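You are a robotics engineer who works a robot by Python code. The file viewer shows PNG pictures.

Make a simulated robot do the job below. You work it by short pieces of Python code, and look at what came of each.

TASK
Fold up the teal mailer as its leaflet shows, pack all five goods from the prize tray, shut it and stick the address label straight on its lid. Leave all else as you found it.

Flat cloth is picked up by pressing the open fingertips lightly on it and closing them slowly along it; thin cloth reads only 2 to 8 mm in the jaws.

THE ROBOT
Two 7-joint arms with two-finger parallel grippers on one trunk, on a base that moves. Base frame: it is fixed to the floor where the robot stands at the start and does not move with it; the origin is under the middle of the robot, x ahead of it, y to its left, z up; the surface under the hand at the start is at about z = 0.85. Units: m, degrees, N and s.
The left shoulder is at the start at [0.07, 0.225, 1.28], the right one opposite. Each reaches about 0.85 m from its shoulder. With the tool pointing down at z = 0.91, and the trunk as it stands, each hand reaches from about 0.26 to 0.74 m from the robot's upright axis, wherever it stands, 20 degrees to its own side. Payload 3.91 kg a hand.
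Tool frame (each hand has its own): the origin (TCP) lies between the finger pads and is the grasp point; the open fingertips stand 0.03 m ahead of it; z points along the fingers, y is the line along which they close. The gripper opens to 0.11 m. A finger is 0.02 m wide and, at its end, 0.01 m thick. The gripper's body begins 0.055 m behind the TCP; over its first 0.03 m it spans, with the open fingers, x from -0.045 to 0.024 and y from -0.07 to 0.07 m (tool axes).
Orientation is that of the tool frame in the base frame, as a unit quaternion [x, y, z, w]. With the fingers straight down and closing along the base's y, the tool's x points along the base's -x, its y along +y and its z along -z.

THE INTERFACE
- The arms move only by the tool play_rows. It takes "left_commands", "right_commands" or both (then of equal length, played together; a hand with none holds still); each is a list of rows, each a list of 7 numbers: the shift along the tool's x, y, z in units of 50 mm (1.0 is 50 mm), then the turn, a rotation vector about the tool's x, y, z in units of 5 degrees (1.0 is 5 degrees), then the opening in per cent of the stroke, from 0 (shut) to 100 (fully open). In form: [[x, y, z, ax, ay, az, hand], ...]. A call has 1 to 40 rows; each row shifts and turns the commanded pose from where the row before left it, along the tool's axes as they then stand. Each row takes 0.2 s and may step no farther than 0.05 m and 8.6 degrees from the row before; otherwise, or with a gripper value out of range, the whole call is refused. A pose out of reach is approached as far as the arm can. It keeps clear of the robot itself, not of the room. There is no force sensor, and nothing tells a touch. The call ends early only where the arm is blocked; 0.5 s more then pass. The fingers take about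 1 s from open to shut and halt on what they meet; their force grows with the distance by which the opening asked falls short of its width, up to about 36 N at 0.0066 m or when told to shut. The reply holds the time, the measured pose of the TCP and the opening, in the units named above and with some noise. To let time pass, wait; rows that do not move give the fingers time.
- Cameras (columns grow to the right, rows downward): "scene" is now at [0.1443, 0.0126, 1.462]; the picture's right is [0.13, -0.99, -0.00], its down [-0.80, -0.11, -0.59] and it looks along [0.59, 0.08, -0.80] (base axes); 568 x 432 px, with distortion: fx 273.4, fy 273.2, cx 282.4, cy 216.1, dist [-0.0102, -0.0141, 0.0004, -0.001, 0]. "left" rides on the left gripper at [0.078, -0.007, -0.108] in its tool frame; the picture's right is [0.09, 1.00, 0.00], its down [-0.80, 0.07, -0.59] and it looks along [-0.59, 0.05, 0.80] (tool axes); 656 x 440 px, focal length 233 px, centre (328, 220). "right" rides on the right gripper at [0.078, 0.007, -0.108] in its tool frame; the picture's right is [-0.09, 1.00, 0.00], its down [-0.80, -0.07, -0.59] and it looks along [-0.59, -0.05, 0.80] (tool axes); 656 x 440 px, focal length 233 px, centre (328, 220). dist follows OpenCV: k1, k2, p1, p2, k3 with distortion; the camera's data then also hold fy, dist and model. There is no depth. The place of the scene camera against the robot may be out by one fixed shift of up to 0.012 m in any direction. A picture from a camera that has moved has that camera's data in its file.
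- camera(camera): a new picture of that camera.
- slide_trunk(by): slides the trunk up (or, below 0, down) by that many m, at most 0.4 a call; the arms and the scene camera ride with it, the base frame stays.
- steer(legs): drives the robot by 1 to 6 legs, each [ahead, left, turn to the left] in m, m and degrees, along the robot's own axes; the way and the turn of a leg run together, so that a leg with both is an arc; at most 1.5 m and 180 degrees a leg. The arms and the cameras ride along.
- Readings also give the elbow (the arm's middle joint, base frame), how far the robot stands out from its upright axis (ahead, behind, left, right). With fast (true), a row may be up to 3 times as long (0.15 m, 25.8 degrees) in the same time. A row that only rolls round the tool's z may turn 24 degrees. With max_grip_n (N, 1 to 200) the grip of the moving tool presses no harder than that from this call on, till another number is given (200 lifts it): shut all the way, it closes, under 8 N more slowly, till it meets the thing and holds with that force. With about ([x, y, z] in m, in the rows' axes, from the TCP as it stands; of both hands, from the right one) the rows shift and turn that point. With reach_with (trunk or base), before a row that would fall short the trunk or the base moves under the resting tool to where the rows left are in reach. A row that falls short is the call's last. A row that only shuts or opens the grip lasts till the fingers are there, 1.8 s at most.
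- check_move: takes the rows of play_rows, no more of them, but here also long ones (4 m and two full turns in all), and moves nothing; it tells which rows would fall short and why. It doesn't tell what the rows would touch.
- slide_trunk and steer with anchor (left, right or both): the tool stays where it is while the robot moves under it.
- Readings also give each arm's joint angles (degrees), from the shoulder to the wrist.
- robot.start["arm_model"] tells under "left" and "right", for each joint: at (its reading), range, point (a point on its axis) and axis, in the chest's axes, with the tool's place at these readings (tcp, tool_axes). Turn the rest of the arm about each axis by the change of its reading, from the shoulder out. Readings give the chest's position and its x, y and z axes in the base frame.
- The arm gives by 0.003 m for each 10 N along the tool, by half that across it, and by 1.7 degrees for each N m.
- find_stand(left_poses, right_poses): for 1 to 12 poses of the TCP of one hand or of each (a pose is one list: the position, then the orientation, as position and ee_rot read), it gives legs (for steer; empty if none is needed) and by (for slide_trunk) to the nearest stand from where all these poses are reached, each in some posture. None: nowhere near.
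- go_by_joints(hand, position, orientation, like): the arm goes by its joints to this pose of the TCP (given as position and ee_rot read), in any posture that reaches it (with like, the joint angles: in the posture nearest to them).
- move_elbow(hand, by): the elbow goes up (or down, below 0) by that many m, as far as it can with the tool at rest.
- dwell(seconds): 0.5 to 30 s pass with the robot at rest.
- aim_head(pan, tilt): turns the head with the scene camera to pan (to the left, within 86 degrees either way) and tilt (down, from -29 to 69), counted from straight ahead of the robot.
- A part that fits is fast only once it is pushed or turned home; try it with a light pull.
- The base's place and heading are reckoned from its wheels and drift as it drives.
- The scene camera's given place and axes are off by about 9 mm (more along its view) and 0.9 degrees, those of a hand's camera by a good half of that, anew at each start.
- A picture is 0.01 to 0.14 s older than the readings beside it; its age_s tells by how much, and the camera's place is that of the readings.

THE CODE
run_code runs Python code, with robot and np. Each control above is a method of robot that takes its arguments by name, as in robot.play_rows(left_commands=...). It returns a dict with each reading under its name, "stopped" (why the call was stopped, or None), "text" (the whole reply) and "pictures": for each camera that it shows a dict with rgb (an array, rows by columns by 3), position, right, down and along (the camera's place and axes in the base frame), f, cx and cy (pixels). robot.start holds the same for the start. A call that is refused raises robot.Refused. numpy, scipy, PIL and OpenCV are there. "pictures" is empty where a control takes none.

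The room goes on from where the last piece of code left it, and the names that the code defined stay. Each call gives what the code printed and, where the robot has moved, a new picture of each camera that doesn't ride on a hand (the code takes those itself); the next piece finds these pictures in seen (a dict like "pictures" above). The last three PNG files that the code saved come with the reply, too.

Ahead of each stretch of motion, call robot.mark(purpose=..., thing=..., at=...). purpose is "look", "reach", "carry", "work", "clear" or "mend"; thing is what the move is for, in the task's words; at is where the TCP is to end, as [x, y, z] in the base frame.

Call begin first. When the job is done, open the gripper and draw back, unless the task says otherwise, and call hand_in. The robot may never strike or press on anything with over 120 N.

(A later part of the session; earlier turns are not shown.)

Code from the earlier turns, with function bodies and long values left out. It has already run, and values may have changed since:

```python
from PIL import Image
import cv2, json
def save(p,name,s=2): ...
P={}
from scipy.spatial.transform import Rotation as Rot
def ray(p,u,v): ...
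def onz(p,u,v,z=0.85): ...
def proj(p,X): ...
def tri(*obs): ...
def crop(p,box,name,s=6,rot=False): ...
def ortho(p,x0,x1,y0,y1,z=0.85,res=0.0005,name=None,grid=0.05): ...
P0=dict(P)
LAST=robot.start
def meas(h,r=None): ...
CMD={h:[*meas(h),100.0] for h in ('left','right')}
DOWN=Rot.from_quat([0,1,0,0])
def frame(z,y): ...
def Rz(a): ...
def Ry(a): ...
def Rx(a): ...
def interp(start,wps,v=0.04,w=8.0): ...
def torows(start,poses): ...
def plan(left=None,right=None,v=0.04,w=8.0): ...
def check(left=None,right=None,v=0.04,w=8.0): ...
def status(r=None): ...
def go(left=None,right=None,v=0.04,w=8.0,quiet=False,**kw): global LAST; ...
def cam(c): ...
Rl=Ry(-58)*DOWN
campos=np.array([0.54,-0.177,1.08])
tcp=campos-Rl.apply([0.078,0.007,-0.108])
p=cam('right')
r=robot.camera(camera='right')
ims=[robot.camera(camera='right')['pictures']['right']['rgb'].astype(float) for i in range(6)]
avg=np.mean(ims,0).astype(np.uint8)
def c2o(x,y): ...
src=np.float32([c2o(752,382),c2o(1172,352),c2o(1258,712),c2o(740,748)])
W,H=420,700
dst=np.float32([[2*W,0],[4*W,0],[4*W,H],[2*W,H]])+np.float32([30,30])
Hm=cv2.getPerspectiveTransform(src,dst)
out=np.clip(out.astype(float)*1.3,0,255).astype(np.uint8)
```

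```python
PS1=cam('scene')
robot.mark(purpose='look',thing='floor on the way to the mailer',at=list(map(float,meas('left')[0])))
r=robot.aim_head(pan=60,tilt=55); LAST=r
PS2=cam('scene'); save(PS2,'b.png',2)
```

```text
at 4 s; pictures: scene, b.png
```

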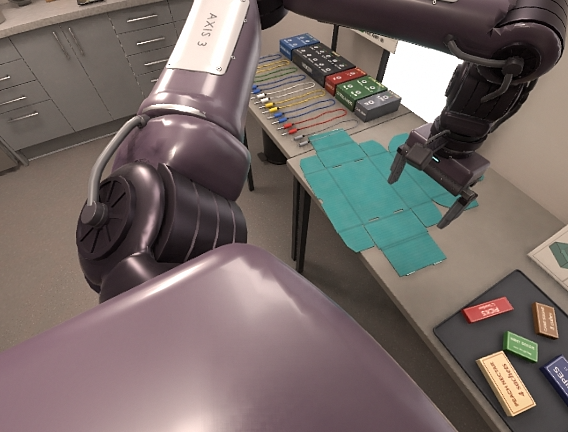

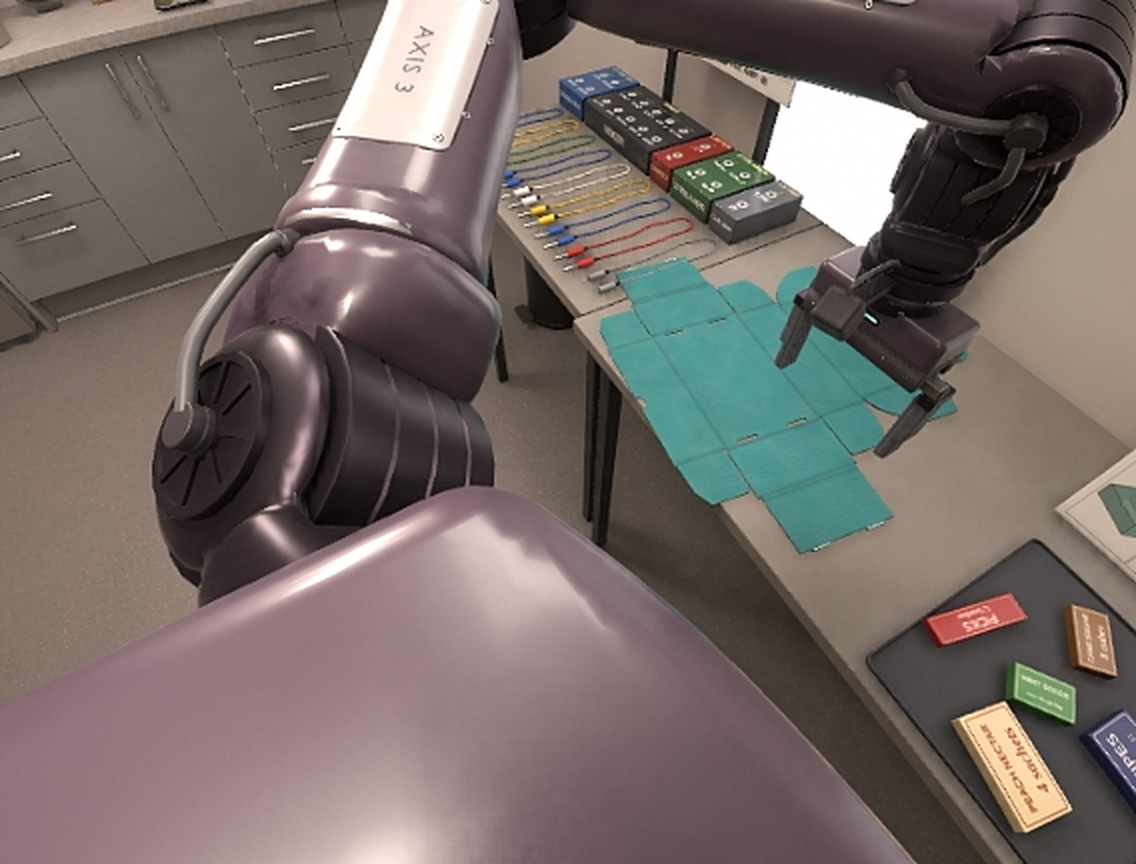

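```python
robot.mark(purpose='reach',thing='teal mailer',at=[0.463,0.522,1.10])
r=robot.steer(legs=[[0,0.30,0]]); print(r['text'])
r=robot.aim_head(pan=0,tilt=56); LAST=r; print(r['text'])
for h in CMD: CMD[h]=[*meas(h),100.0]
P1={c:cam(c) for c in ('scene','left','right')}
save(P1['scene'],'a.png',3); save(P1['left'],'b.png',2)
```

```text
t: 7.1
left_position: [0.4624, 0.5275, 1.1008]
left_ee_rot: [-0.002, 1.0, -0.001, -0.001]
left_opening: 0.1102
left_joint angles: [121.3, 47.3, -113.5, 108.1, -83.8, 19.6, 147.5]
left_elbow: [0.2581, 0.7361, 1.3875]
right_position: [0.6698, 0.1185, 1.0896]
right_ee_rot: [-0.001, 0.874, 0.0, 0.487]
right_opening: 0.1099
right_joint angles: [105.6, 45.2, -116.6, 101.7, -34.3, -38.6, 133.7]
right_elbow: [0.2884, -0.1219, 1.3328]
trunk travel left (down, up): [-0.775, 0.165]
robot x, y, heading: [-0.0001, 0.3074, -0.1]
stands out: [0.7, 0.265, 0.51, 0.502]
chest position: [0.0051, 0.3026, 1.2787]
chest axes: [[1.0, 0.003, -0.0044], [-0.003, 1.0, -0.0009], [0.0044, 0.0009, 1.0]]
head pan, tilt: [60.0, 54.9]
t: 8.8
left_position: [0.4625, 0.526, 1.101]
left_ee_rot: [-0.002, 1.0, 0.0, -0.001]
left_opening: 0.1102
left_joint angles: [121.3, 47.3, -113.5, 108.1, -83.8, 19.6, 147.5]
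left_elbow: [0.2581, 0.7361, 1.3875]
right_position: [0.6697, 0.1171, 1.091]
right_ee_rot: [0.0, 0.874, 0.0, 0.487]
right_opening: 0.1099
right_joint angles: [105.6, 45.2, -116.6, 101.7, -34.3, -38.6, 133.7]
right_elbow: [0.2884, -0.1219, 1.3328]
trunk travel left (down, up): [-0.775, 0.165]
robot x, y, heading: [-0.0001, 0.3074, -0.1]
stands out: [0.7, 0.265, 0.509, 0.503]
chest position: [0.0052, 0.3023, 1.2803]
chest axes: [[1.0, 0.0028, -0.0044], [-0.0028, 1.0, -0.0001], [0.0044, 0.0001, 1.0]]
head pan, tilt: [0.0, 56.1]
at 9 s; pictures: scene, a.png, b.png
```

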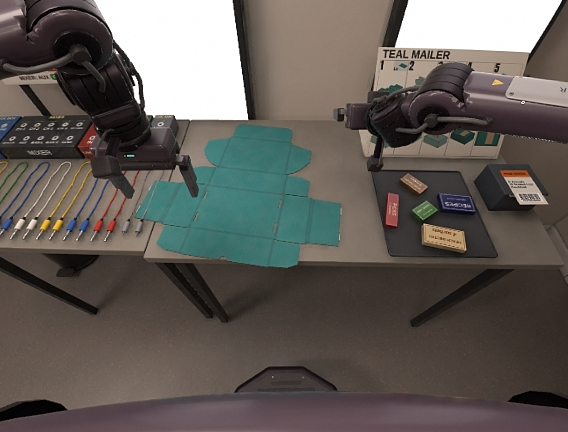

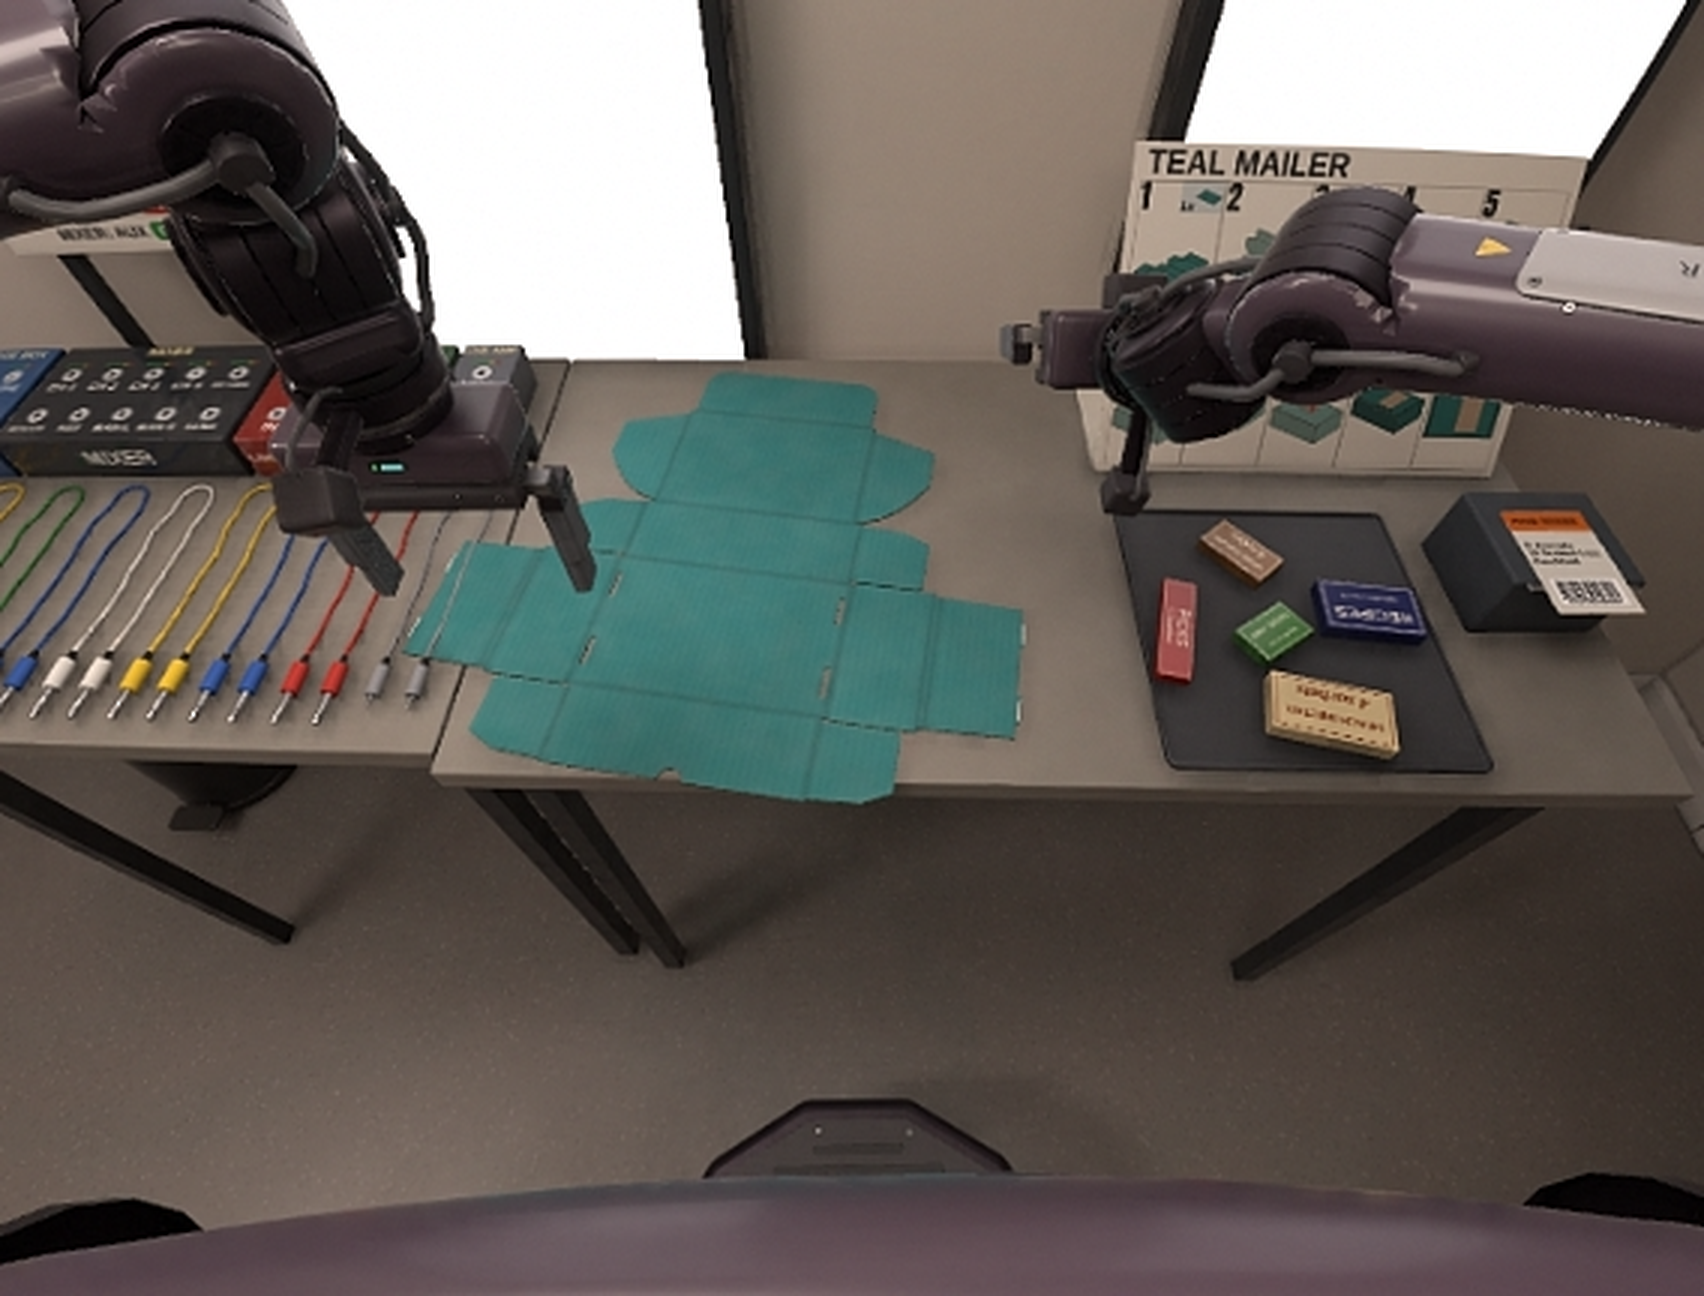

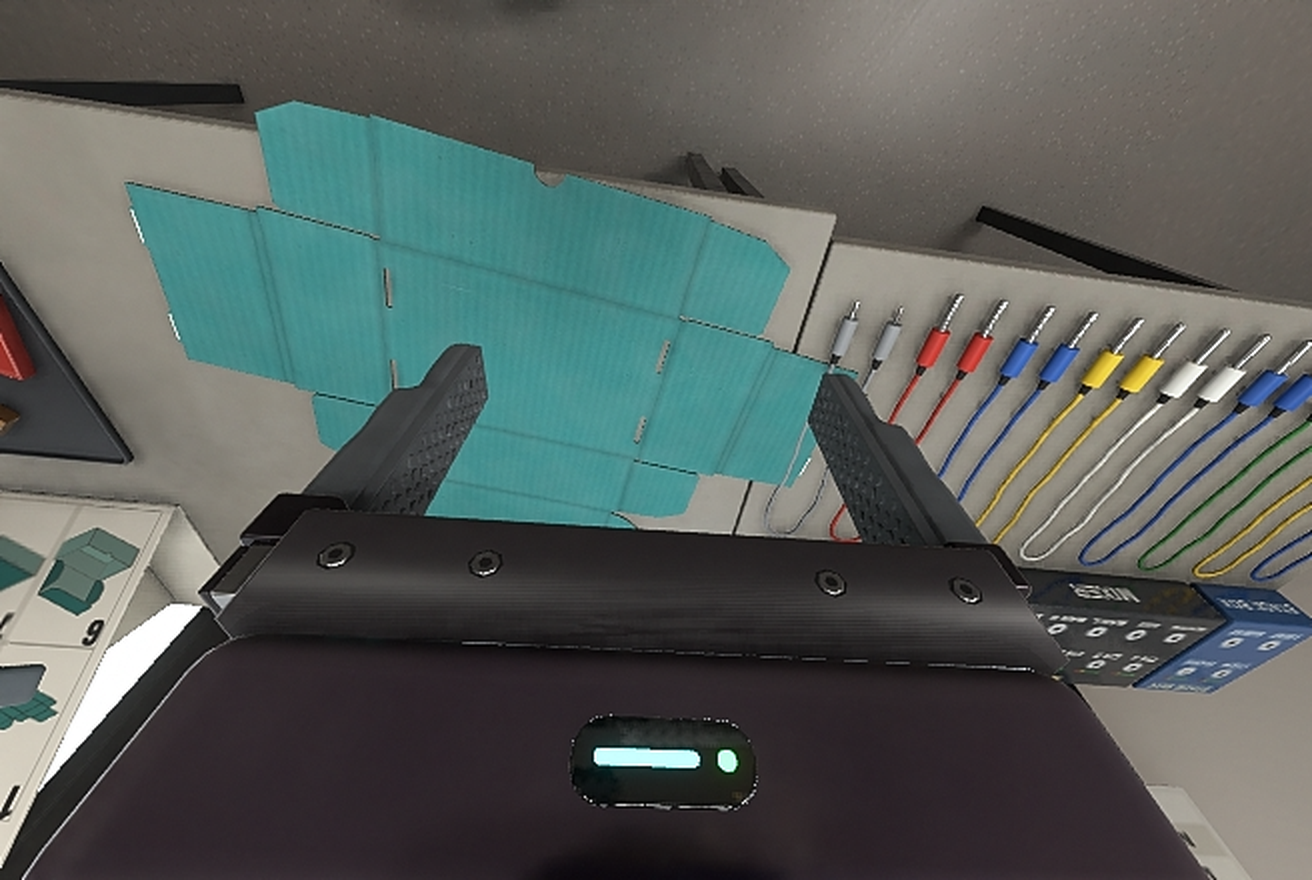

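```python
def avgcam(c,n=5):
    ps=[robot.camera(camera=c)['pictures'][c] for i in range(n)]
    p=dict(ps[-1]); p['rgb']=np.mean([q['rgb'].astype(float) for q in ps],0).round().astype(np.uint8)
    for k in ('position','right','down','along'): p[k]=np.mean([q[k] for q in ps],0)
    P[c]=p; return p
P1={c:avgcam(c) for c in ('scene','left','right')}
_=ortho(P1['scene'],0.38,0.98,0.08,0.76,z=0.852,name='a.png',res=0.0005)
_=ortho(P1['left'],0.38,0.80,0.08,0.76,z=0.852,name='b.png',res=0.0005)
save(P1['right'],'c.png',2)
```

```text
at 9 s; pictures: a.png, b.png, c.png
```

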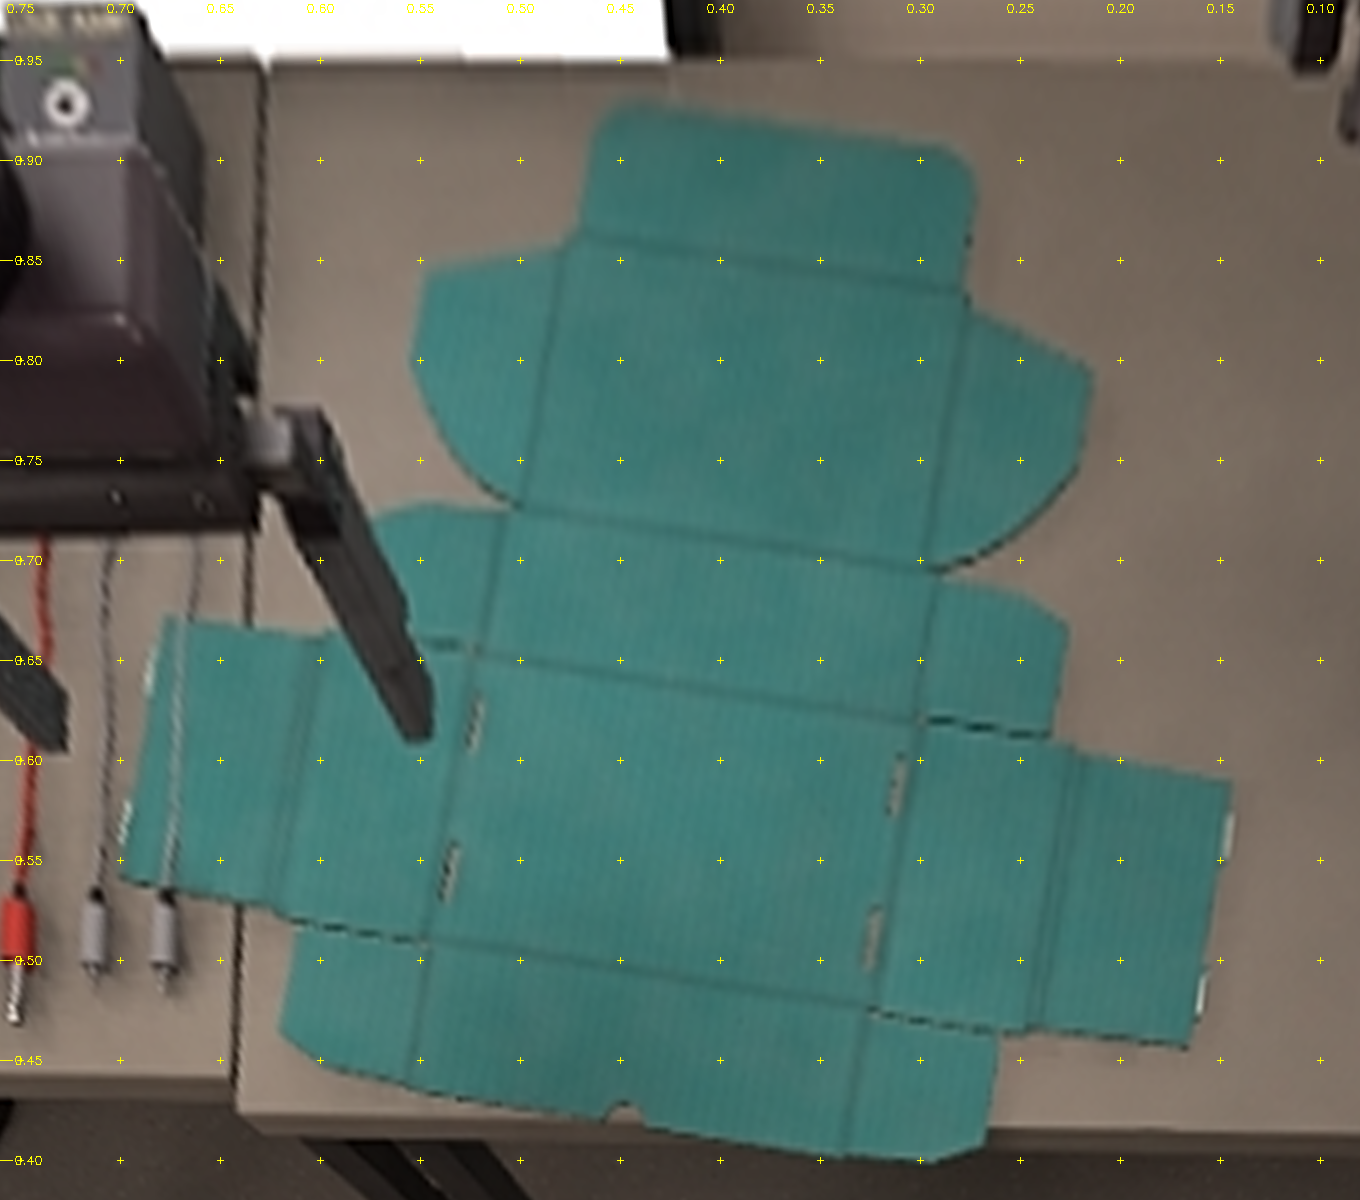

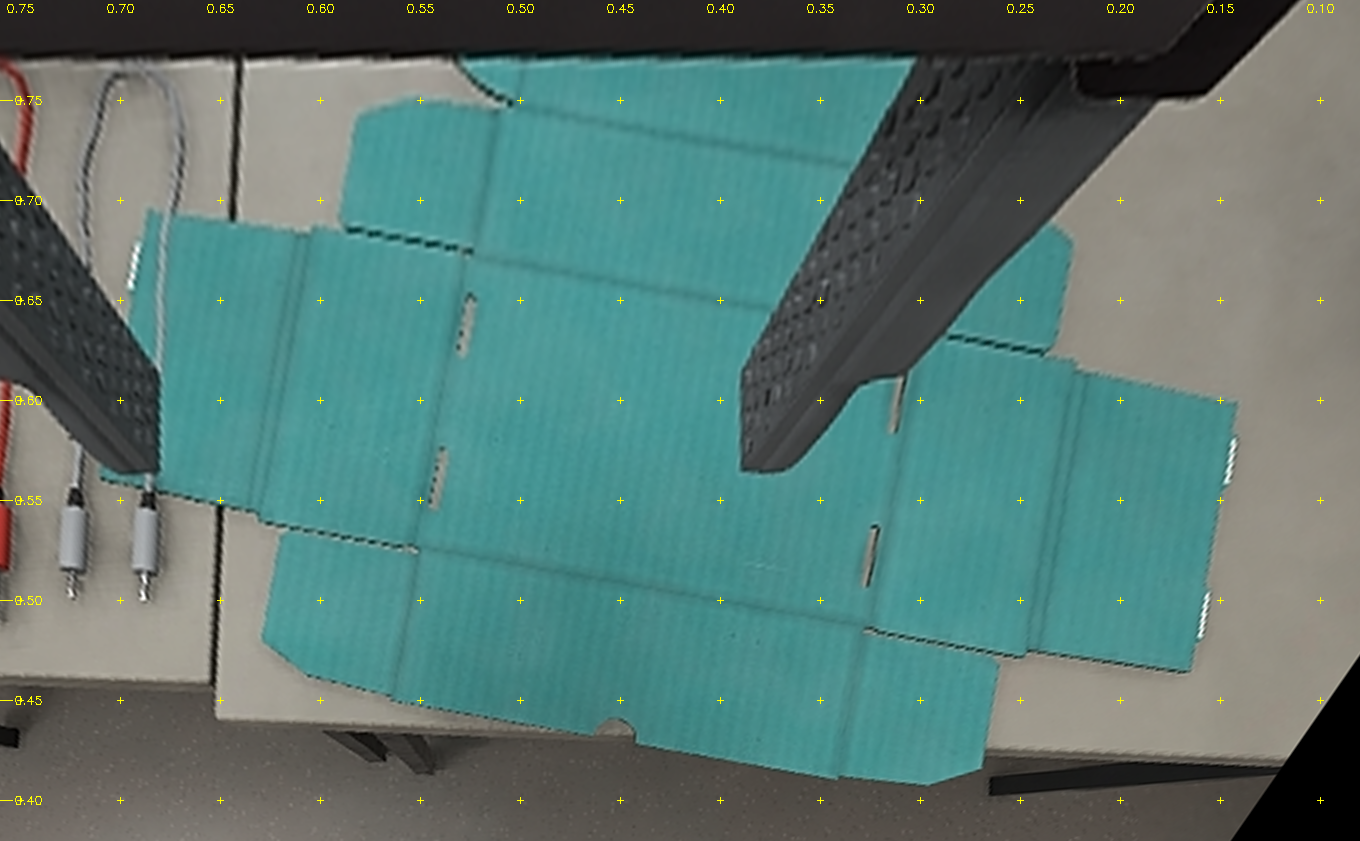

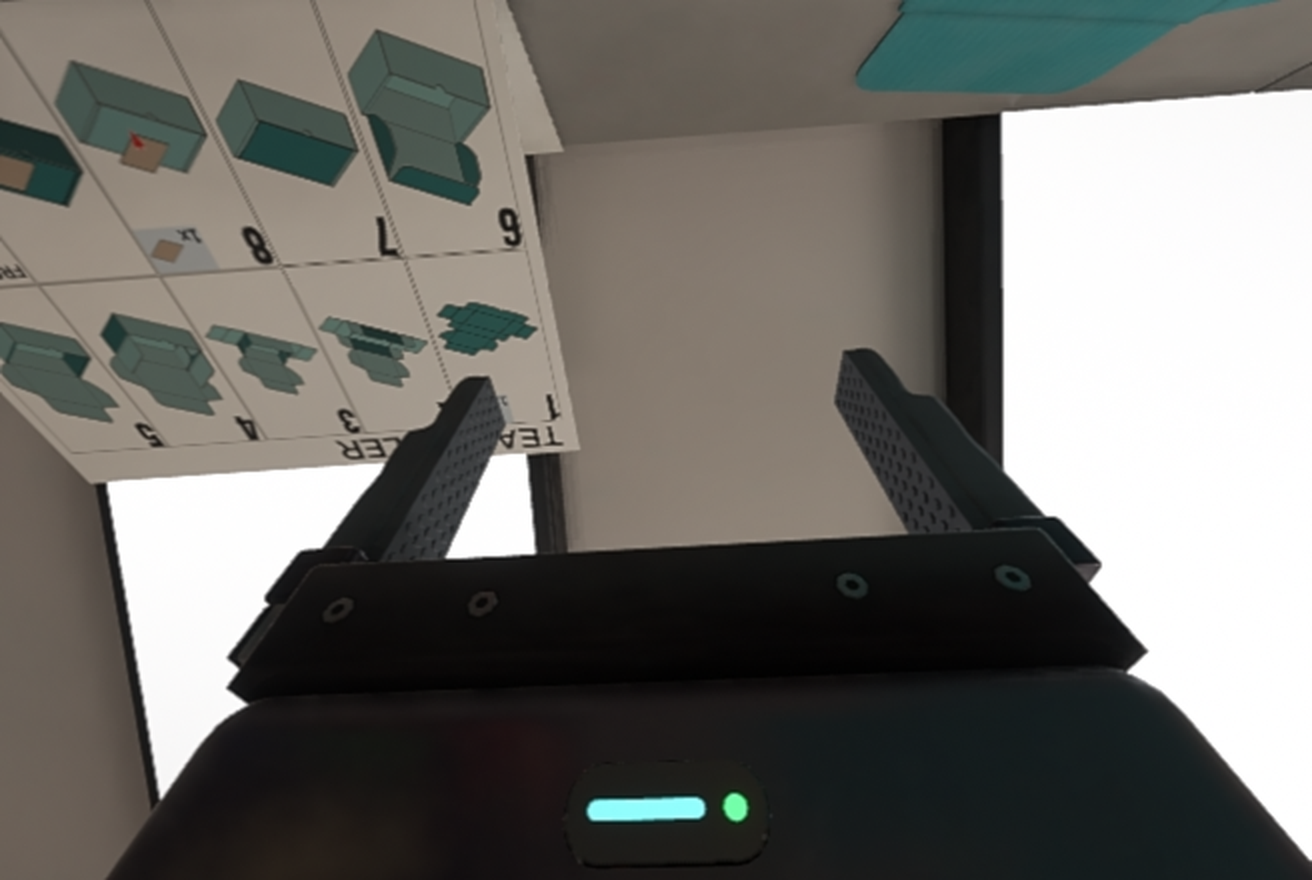

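```python
from scipy.optimize import least_squares
def fromortho(p,x1,y1,res,z,d): return {k:proj(p,[x1-r*res,y1-c*res,z])[0] for k,(c,r) in d.items()}
VIEWS=[]
VIEWS.append(('scene',P1['scene'],1,fromortho(P1['scene'],0.98,0.76,0.0005,0.852,dict(sRB=(896,785),sRF=(872,938),sLB=(475,722),sLF=(449,871),iRB=(1232,782),iRF=(1188,1046),iLB=(166,617),iLF=(121,878),eFR=(984,1143),eFL=(280,1030),notch=(625,1103),tc=(238,1110),eBR=(1069,627)))))
VIEWS.append(('left',P1['left'],1,fromortho(P1['left'],0.80,0.76,0.0005,0.852,dict(sRF=(871,556),sLB=(466,325),sLF=(438,478),iRB=(1237,403),iRF=(1189,671),iLB=(149,210),iLF=(101,479),eFR=(981,767),eFL=(262,638),notch=(616,718),tc=(217,716),eBR=(1072,241)))))
VIEWS.append(('left',P0['left'],0,fromortho(P0['left'],0.9,0.7,0.0007,0.85,dict(sRB=(561,429),sRF=(539,539),sLB=(250,374),sLF=(231,483),iRB=(804,431),iRF=(769,623),eFR=(619,691),eFL=(103,597),notch=(357,657),tc=(74,655),eBR=(688,316)))))
VIEWS.append(('scene',P0['scene'],0,fromortho(P0['scene'],0.9,0.7,0.0007,0.85,dict(sRB=(574,452),sRF=(554,561),sLB=(272,405),sLF=(254,509),iRB=(810,451),iRF=(779,638),eFL=(134,622),eFR=(632,708),tc=(105,680),eBR=(695,340)))))
def px(d,s): return {k:np.array([(u+0.5)/s-0.5,(v+0.5)/s-0.5]) for k,(u,v) in d.items()}
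VIEWS.append(('right',P0['right'],0,px(dict(iRB=(1011,353),iRF=(1141,140),sRB=(1252,339),eBR=(1092,453),tc2=(151,98),pA=(602,135),pB=(778,172),pC=(750,272),pD=(591,242)),2)))
VIEWS[2][3].update(px(dict(pA=(58,135),pB=(242,197),pC=(251,276),pD=(83,226)),2))
VIEWS[3][3].update(px(dict(tc2=(1433,919),pA=(1105,833),pB=(977,794),pC=(999,734),pD=(1118,771)),3))
VIEWS[0][3].update(px(dict(tc2=(1692,793),pA=(1398,758),pB=(1270,731),pC=(1271,671),pD=(1395,693)),3))
ONTAB={'sRB','sRF','sLB','sLF','iRB','iRF','iLB','iLF','eFR','eFL','notch','eBR'}
def corr(p,c):
    M=np.stack([p['right'],p['down'],p['along']],1); U,_,Vt=np.linalg.svd(M); M=U@Vt
    q=dict(p); M2=M@Rot.from_rotvec(c[3:6]).as_matrix()
    q['position']=np.array(p['position'])+M@c[:3]; q['right'],q['down'],q['along']=M2.T
    return q
# fingertips in hand cameras
for c,pts in (('left',[(482,346),(488,398),(823,374),(808,420)]),('right',[(489,377),(505,425),(843,351),(836,400)])):
    p=P1[c]; t,R=meas(c)
    for s in (-1,1):
        for x in (0.01,-0.01): print(c,s,x,proj(p,t+R.apply([x,s*0.055,0.03]))*2+0.5)
    print(pts)
t,R=meas('left')
for s in (-1,1):
    for x in (0.01,-0.01): print(s,x,proj(P1['scene'],t+R.apply([x,s*0.055,0.03]))*3+1)
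crop(P1['left'],(190,150,470,270),'a.png',6); crop(P1['right'],(190,150,470,270),'b.png',6); crop(P1['scene'],(100,150,220,210),'c.png',12)
```

```text
left -1 0.01 [[482.181  338.6603]]
left -1 -0.01 [[490.1031 392.6994]]
left 1 0.01 [[819.8358 365.2678]]
left 1 -0.01 [[803.4043 415.642 ]]
[(482, 346), (488, 398), (823, 374), (808, 420)]
right -1 0.01 [[484.533  368.1754]]
right -1 -0.01 [[501.5632 418.1546]]
right 1 0.01 [[820.4336 341.4478]]
right 1 -0.01 [[813.3771 395.1058]]
[(489, 377), (505, 425), (843, 351), (836, 400)]
-1 0.01 [[570.9202 574.9914]]
-1 -0.01 [[576.9796 549.7478]]
1 0.01 [[389.9298 575.4578]]
1 -0.01 [[399.9156 550.2593]]
at 9 s; pictures: a.png, b.png, c.png
```

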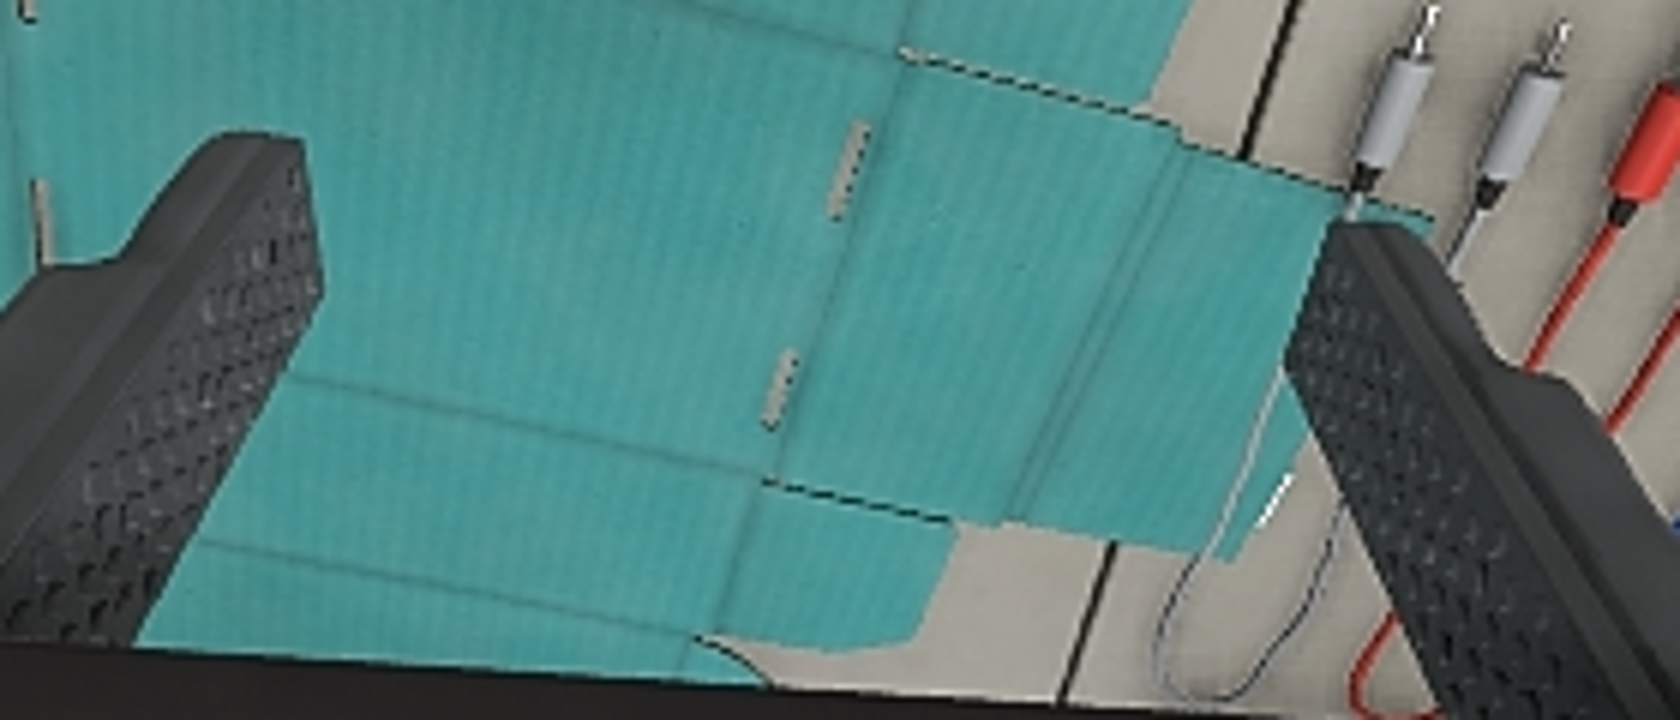

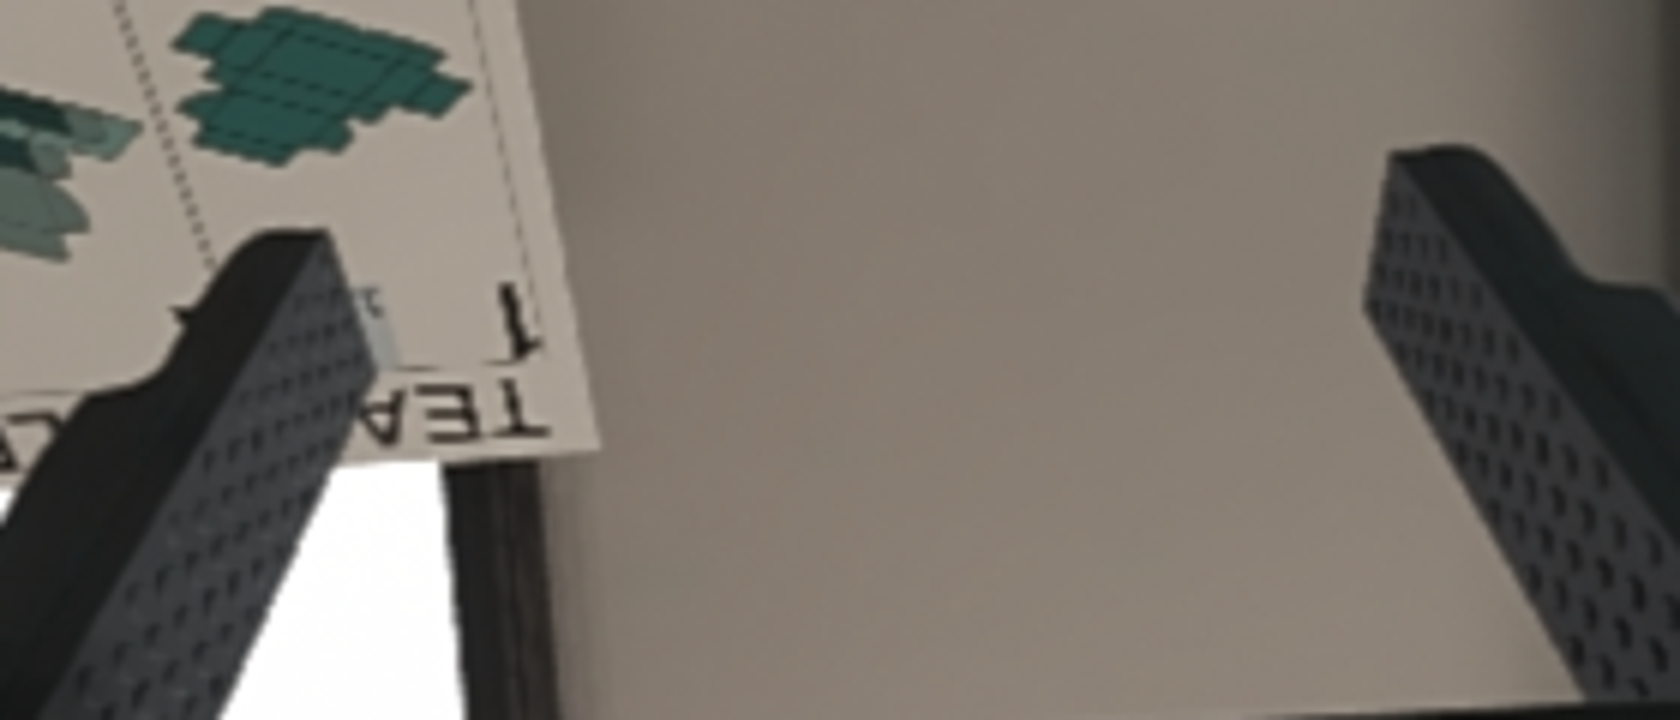

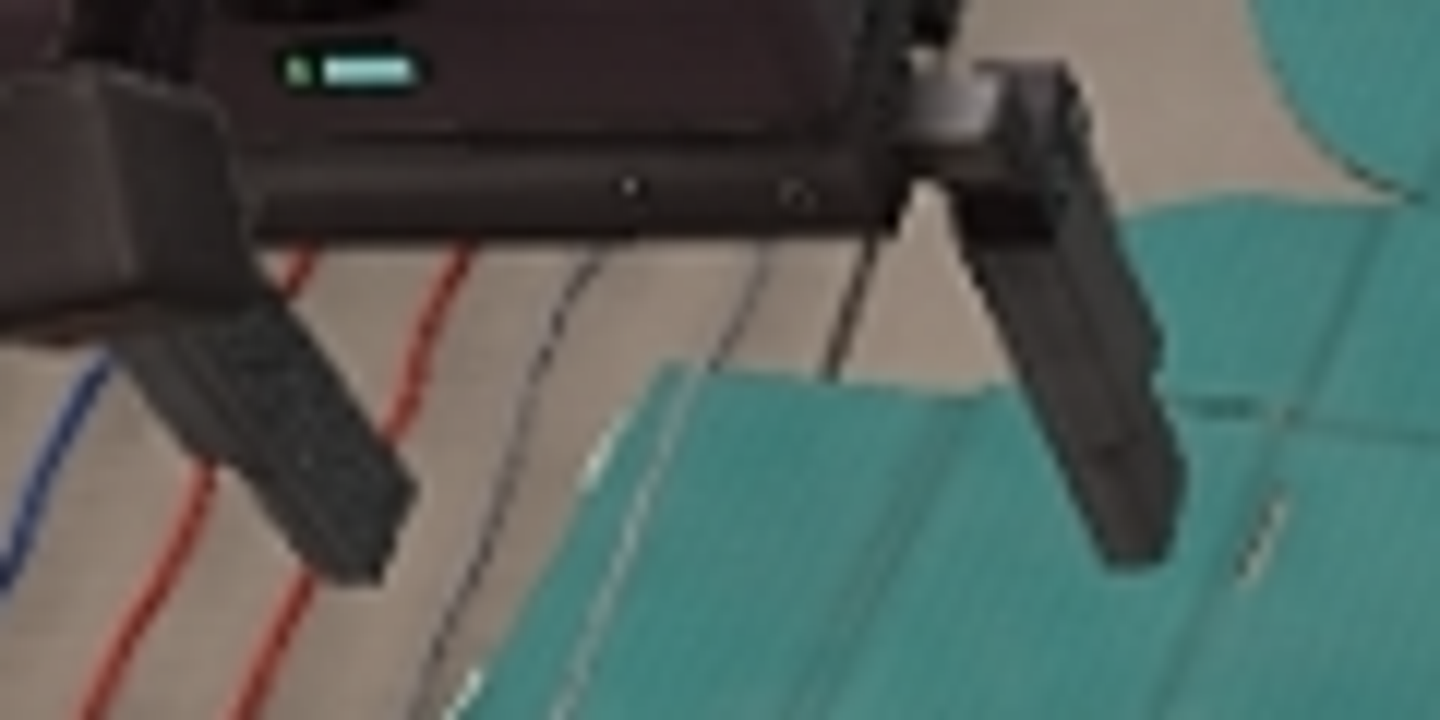

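```python
def cpx(box,s,u,v): return np.array([box[0]+(u+0.5)/s-0.5,box[1]+(v+0.5)/s-0.5])
KNOWN=[] # (cam,pic,world point,pixel,sigma)
for c,pts in (('left',[(303,141),(324,293),(1333,222),(1285,360)]),('right',[(328,230),(378,372),(1390,153),(1364,305)])):
    t,R=meas(c); k=0
    for s in (-1,1):
        for x in (0.0095,-0.0095):
            KNOWN.append((c,P1[c],t+R.apply([x,s*0.055,0.03]),cpx((190,150),6,*pts[k]),0.7)); k+=1
t,R=meas('left')
for tp,uv in (([0.0095,0.055,0.03],(380,583)),([-0.0095,0.055,0.03],(417,487)),([0.0095,-0.055,0.03],(1108,572))):
    KNOWN.append(('scene',P1['scene'],t+R.apply(tp),cpx((100,150),12,*uv),0.8))
CAL={c:np.zeros(6) for c in ('scene','left','right')}
def solve(verbose=True,ztprior=(0.852,0.01)):
    global CAL,PTS,ZT,SH
    names=sorted({k for v in VIEWS for k in v[3]})
    names=[n for n in names if sum(n in v[3] for v in VIEWS)>=2]
    X0=np.array([tri(*[(v[1],*v[3][n]) for v in VIEWS if n in v[3]])[0] for n in names])
    cams=['scene','left','right']
    def unpack(x): return {c:x[6*i:6*i+6] for i,c in enumerate(cams)},x[18],x[19:22],x[22:].reshape(-1,3)
    def res(x):
        C,zt,sh,X=unpack(x); r=[]
        for c,p,st,ob in VIEWS:
            q=corr(p,C[c]); ns=[n for n in ob if n in names]; Y=X[[names.index(n) for n in ns]]
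            if st==0: Y=Rot.from_euler('z',sh[2]).apply(Y)+[sh[0],sh[1],0]
            r+=list(((proj(q,Y)-np.array([ob[n] for n in ns]))/0.5).ravel())
        for c,p,Y,uv,s in KNOWN: r+=list((proj(corr(p,C[c]),Y)[0]-uv)/s)
        for c in cams:
            r+=list(C[c][:3]/(0.008 if c=='scene' else 0.003))+list(C[c][3:]/np.radians(0.55 if c=='scene' else 0.3))
        r+=[(zt-ztprior[0])/ztprior[1],sh[0]/0.004,sh[1]/0.004,sh[2]/np.radians(0.3)]
        r+=[(X[i,2]-zt)/0.0007 for i,n in enumerate(names) if n in ONTAB]
        return np.array(r)
    s=least_squares(res,np.r_[np.zeros(18),0.852,0,0,0,X0.ravel()],loss='soft_l1')
    CAL,ZT,SH,X=unpack(s.x); PTS=dict(zip(names,X))
    cov=np.linalg.inv(s.jac.T@s.jac); sd=np.sqrt(np.diag(cov))
    if verbose:
        print('rms',np.sqrt(np.mean(s.fun**2)),'zt',ZT,'+-',sd[18],'shift',SH)
        for i,c in enumerate(cams): print(c,CAL[c][:3]*1000,np.degrees(CAL[c][3:]),'sd',sd[6*i:6*i+3]*1000)
        for i,n in enumerate(names): print(n,PTS[n],np.round(sd[22+3*i:25+3*i]*1000,1))
solve()
```

```text
rms 1.6746022011788064 zt 0.8503038756413415 +- 0.0015284222726289663 shift [-0.0006 -0.0037 -0.0029]
scene [-1.4537 -5.4855 -3.8155] [0.226  0.0401 1.0208] sd [1.906  2.6386 1.29  ]
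left [-0.0783 -2.8497  2.5836] [-0.1923 -0.1388  0.147 ] sd [0.4242 0.6561 0.617 ]
right [-4.5693 -2.2822  7.7702] [ 0.3833  0.1749 -0.2913] sd [0.5748 1.0021 0.6072]
eBR [0.6774 0.2239 0.8508] [2.1 1.4 1.7]
eFL [0.4817 0.628  0.8503] [1.2 1.1 1.6]
eFR [0.4161 0.2706 0.8504] [1.1 1.  1.6]
iLB [0.6948 0.6839 0.8503] [2.5 1.6 1.7]
iLF [0.5608 0.7082 0.8503] [1.7 1.5 1.7]
iRB [0.597  0.1415 0.8497] [1.7 1.4 1.6]
iRF [0.4638 0.1661 0.8498] [1.3 1.3 1.5]
notch [0.4405 0.4522 0.8504] [1.1 0.7 1.6]
pA [ 0.4367 -0.1429  0.8624] [1.8 1.8 1.6]
pB [ 0.4621 -0.0445  0.8623] [1.6 1.5 1.4]
pC [ 0.516  -0.0592  0.866 ] [1.7 1.6 1.4]
pD [ 0.4903 -0.157   0.8671] [1.9 1.9 1.7]
sLB [0.6366 0.5263 0.8504] [1.8 1.  1.7]
sLF [0.561  0.5401 0.8502] [1.4 0.9 1.6]
sRB [0.5984 0.311  0.8503] [1.7 1.2 1.7]
sRF [0.5212 0.3254 0.8506] [1.3 0.9 1.7]
tc [0.4425 0.6514 0.8478] [1.2 1.2 2. ]
tc2 [ 0.4003 -0.3906  0.8498] [2.4 3.5 2.8]
at 9 s; pictures: none, as the robot has not moved
```

```python
def resid():
    for c,p,st,ob in VIEWS:
        q=corr(p,CAL[c]); out=[]
        for n in ob:
            if n not in PTS: continue
            Y=PTS[n]
            if st==0: Y=Rot.from_euler('z',SH[2]).apply(Y)+[SH[0],SH[1],0]
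            e=proj(q,Y)[0]-ob[n]; out.append('%s(%.1f,%.1f)'%(n,*e))
        print(c,st,' '.join(out))
    for c,p,Y,uv,s in KNOWN: print(c,np.round(proj(corr(p,CAL[c]),Y)[0]-uv,1),end='; ')
resid()
```

```text
scene 1 sRB(0.5,0.4) sRF(0.1,0.2) sLB(0.1,-0.0) sLF(0.3,-0.1) iRB(0.2,0.3) iRF(0.1,0.1) iLB(0.2,-0.2) iLF(0.3,-0.0) eFR(-0.0,0.2) eFL(0.2,-0.1) notch(0.2,0.0) tc(0.3,-0.2) eBR(-0.2,0.1) tc2(0.6,0.3) pA(0.0,-1.3) pB(0.0,-0.7) pC(-0.3,0.1) pD(-0.6,0.5)
left 1 sRF(0.3,0.2) sLB(0.2,-0.2) sLF(-0.0,0.1) iRB(0.0,-0.1) iRF(-0.0,0.3) iLB(0.1,-0.1) iLF(0.2,0.0) eFR(0.0,0.2) eFL(-0.0,0.2) notch(0.1,-0.3) tc(0.2,-0.4) eBR(-0.1,-0.1)
left 0 sRB(0.1,0.1) sRF(-0.4,-0.3) sLB(-0.1,0.0) sLF(0.1,0.1) iRB(-0.4,-0.1) iRF(-0.5,0.1) eFR(-0.1,-0.3) eFL(-0.0,-0.1) notch(-0.1,0.3) tc(-0.0,0.4) eBR(0.5,0.5) pA(0.1,-0.6) pB(0.3,-0.9) pC(-0.1,0.6) pD(-0.2,0.3)
scene 0 sRB(-0.4,0.0) sRF(-0.1,-0.1) sLB(0.0,-0.1) sLF(-0.2,0.3) iRB(0.1,-0.2) iRF(-0.3,-0.1) eFL(-0.4,0.3) eFR(0.0,-0.3) tc(-0.1,0.1) eBR(-0.4,-0.4) tc2(-0.2,-0.1) pA(-0.4,0.1) pB(0.8,-0.9) pC(-0.0,0.0) pD(0.2,0.4)
right 0 iRB(0.7,0.5) iRF(0.2,-0.1) sRB(-0.0,0.2) eBR(-6.2,-8.8) tc2(0.0,0.1) pA(-0.1,0.2) pB(0.0,-0.0) pC(-0.1,-0.3) pD(0.1,0.0)
left [-0.1 -0.2]; left [0.4 0.3]; left [-0.2 -0.8]; left [-0.2  0.3]; right [ 0.2 -0.5]; right [-0.1  0.6]; right [-0.1 -0.6]; right [-0.2  0.6]; scene [-0.1  0.1]; scene [-0.2  0. ]; scene [-0.9 -0.2];
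at 9 s; pictures: none, as the robot has not moved
```

```python
VIEWS[4][3].pop('eBR')
for i in (0,3):
    VIEWS[i][3].pop('pA'); VIEWS[i][3].pop('pB')
solve(); resid()
def cc(c,n=1):
    p=avgcam(c,n) if n>1 else cam(c)
    return corr(p,CAL[c])
cen=np.mean([PTS[k] for k in ('sRB','sRF','sLB','sLF')],0)
dv=(PTS['sLB']+PTS['sLF']+PTS['iLB']+PTS['iLF'])-(PTS['sRB']+PTS['sRF']+PTS['iRB']+PTS['iRF'])
yaw=np.degrees(np.arctan2(-dv[0],dv[1])); print('\n',cen,yaw)
BOX=[cen.copy(),yaw]
def B(u,v,w=0.0,box=None):
    c,y=box or BOX; return c+Rz(y).apply([u,v,w])
def toB(X,box=None):
    c,y=box or BOX; return Rz(-y).apply(np.array(X)-c)
def orthoB(p,u0,u1,v0,v1,w=0.0,res=0.0004,name=None,grid=0.02,box=None):
    q=dict(p); c,y=box or BOX
    q['position']=toB(p['position'],box)
    for k in ('right','down','along'): q[k]=Rz(-y).apply(p[k])
    return ortho(q,u0,u1,v0,v1,z=w,res=res,name=name,grid=grid)
_=orthoB(corr(P1['scene'],CAL['scene']),-0.18,0.40,-0.30,0.30,name='a.png')
_=orthoB(corr(P1['left'],CAL['left']),-0.18,0.20,-0.30,0.30,name='b.png')
for k in PTS: print(k,toB(PTS[k]))
```

```text
rms 0.5433697704185844 zt 0.849672182365857 +- 0.0015394855784858692 shift [-0.001  -0.003  -0.0032]
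scene [-0.8952 -4.9119 -4.1002] [0.2717 0.0101 1.0324] sd [1.8562 2.6433 1.4425]
left [-0.148  -2.9642  2.5882] [-0.2438 -0.1112  0.1087] sd [0.4088 0.6335 0.6241]
right [-4.7489 -3.0193  7.647 ] [ 0.1126  0.2405 -0.3243] sd [0.6246 0.7623 0.5955]
eBR [0.6788 0.2229 0.8495] [1.9 1.4 1.7]
eFL [0.482  0.6282 0.8497] [1.2 1.  1.6]
eFR [0.4166 0.2701 0.8497] [0.9 1.  1.6]
iLB [0.6956 0.6845 0.8497] [2.4 1.5 1.7]
iLF [0.5613 0.7087 0.8497] [1.7 1.4 1.7]
iRB [0.5979 0.1412 0.8493] [1.4 1.4 1.6]
iRF [0.4645 0.1656 0.8493] [1.1 1.3 1.5]
notch [0.4408 0.4521 0.8497] [1.  0.7 1.6]
pA [ 0.4378 -0.1433  0.8628] [1.5 1.7 1.6]
pB [ 0.4634 -0.0452  0.8629] [1.4 1.6 1.4]
pC [ 0.5167 -0.0597  0.8657] [1.5 1.7 1.4]
pD [ 0.4913 -0.1577  0.8668] [1.6 1.9 1.6]
sLB [0.6373 0.5265 0.8498] [1.8 1.  1.7]
sLF [0.5616 0.5402 0.8496] [1.4 0.9 1.6]
sRB [0.599  0.3112 0.85  ] [1.6 1.3 1.8]
sRF [0.5219 0.3251 0.85  ] [1.2 1.  1.7]
tc [0.4427 0.6515 0.8473] [1.2 1.2 2. ]
tc2 [ 0.4018 -0.3934  0.8469] [2.1 3.6 2.8]
scene 1 sRB(0.4,0.3) sRF(0.2,0.1) sLB(0.1,-0.0) sLF(0.3,-0.1) iRB(0.2,0.1) iRF(0.2,-0.1) iLB(0.2,-0.2) iLF(0.3,0.0) eFR(0.1,0.1) eFL(0.3,-0.1) notch(0.2,-0.0) tc(0.3,-0.2) eBR(0.1,0.1) tc2(0.3,0.1) pC(-0.3,-0.1) pD(-0.6,0.1)
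left 1 sRF(0.4,0.1) sLB(0.3,-0.2) sLF(-0.0,0.1) iRB(0.1,-0.1) iRF(0.0,0.3) iLB(0.1,-0.1) iLF(0.2,0.0) eFR(0.0,0.2) eFL(0.0,0.2) notch(0.2,-0.4) tc(0.2,-0.4) eBR(-0.2,-0.2)
left 0 sRB(0.3,0.1) sRF(-0.3,-0.3) sLB(-0.2,0.0) sLF(0.1,0.1) iRB(-0.4,-0.1) iRF(-0.4,0.1) eFR(-0.0,-0.3) eFL(-0.0,-0.0) notch(-0.0,0.3) tc(-0.0,0.5) eBR(0.2,0.3) pA(-0.0,-0.2) pB(-0.0,-0.4) pC(-0.1,0.5) pD(-0.1,0.3)
scene 0 sRB(-0.6,-0.0) sRF(-0.1,-0.1) sLB(0.0,-0.0) sLF(-0.2,0.4) iRB(0.1,-0.2) iRF(-0.3,-0.1) eFL(-0.4,0.4) eFR(0.0,-0.3) tc(-0.1,0.2) eBR(-0.1,-0.3) tc2(-0.2,-0.0) pC(-0.1,-0.1) pD(0.1,0.1)
right 0 iRB(0.4,0.2) iRF(0.1,-0.3) sRB(-0.3,-0.0) tc2(0.0,0.0) pA(0.0,0.2) pB(0.1,0.3) pC(-0.2,-0.6) pD(-0.0,-0.1)
left [-0.1 -0.3]; left [0.4 0.2]; left [-0.2 -0.8]; left [-0.2  0.3]; right [ 0.2 -0.5]; right [-0.   0.5]; right [-0.1 -0.5]; right [-0.3  0.7]; scene [-0.1  0. ]; scene [-0.3  0. ]; scene [-1.  -0.3]; 
 [0.5799 0.4258 0.8499] -10.186364226726766
eBR [ 0.1332 -0.1822 -0.0004]
eFL [-0.1323  0.1819 -0.0002]
eFR [-0.1333 -0.1821 -0.0001]
iLB [ 0.0681  0.2751 -0.0002]
iLF [-0.0684  0.2752 -0.0002]
iRB [ 0.068  -0.277  -0.0005]
iRF [-0.0677 -0.2765 -0.0006]
notch [-0.1416  0.0013 -0.0001]
pA [-0.0392 -0.5852  0.013 ]
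pB [-0.0314 -0.4842  0.013 ]
pC [ 0.0236 -0.489   0.0159]
pD [ 0.016  -0.5899  0.017 ]
sLB [ 0.0386  0.1093 -0.    ]
sLF [-0.0383  0.1094 -0.0003]
sRB [ 0.0391 -0.1094  0.0001]
sRF [-0.0394 -0.1094  0.0001]
tc [-0.175   0.1979 -0.0025]
tc2 [-0.0305 -0.8377 -0.003 ]
at 9 s; pictures: a.png, b.png
```

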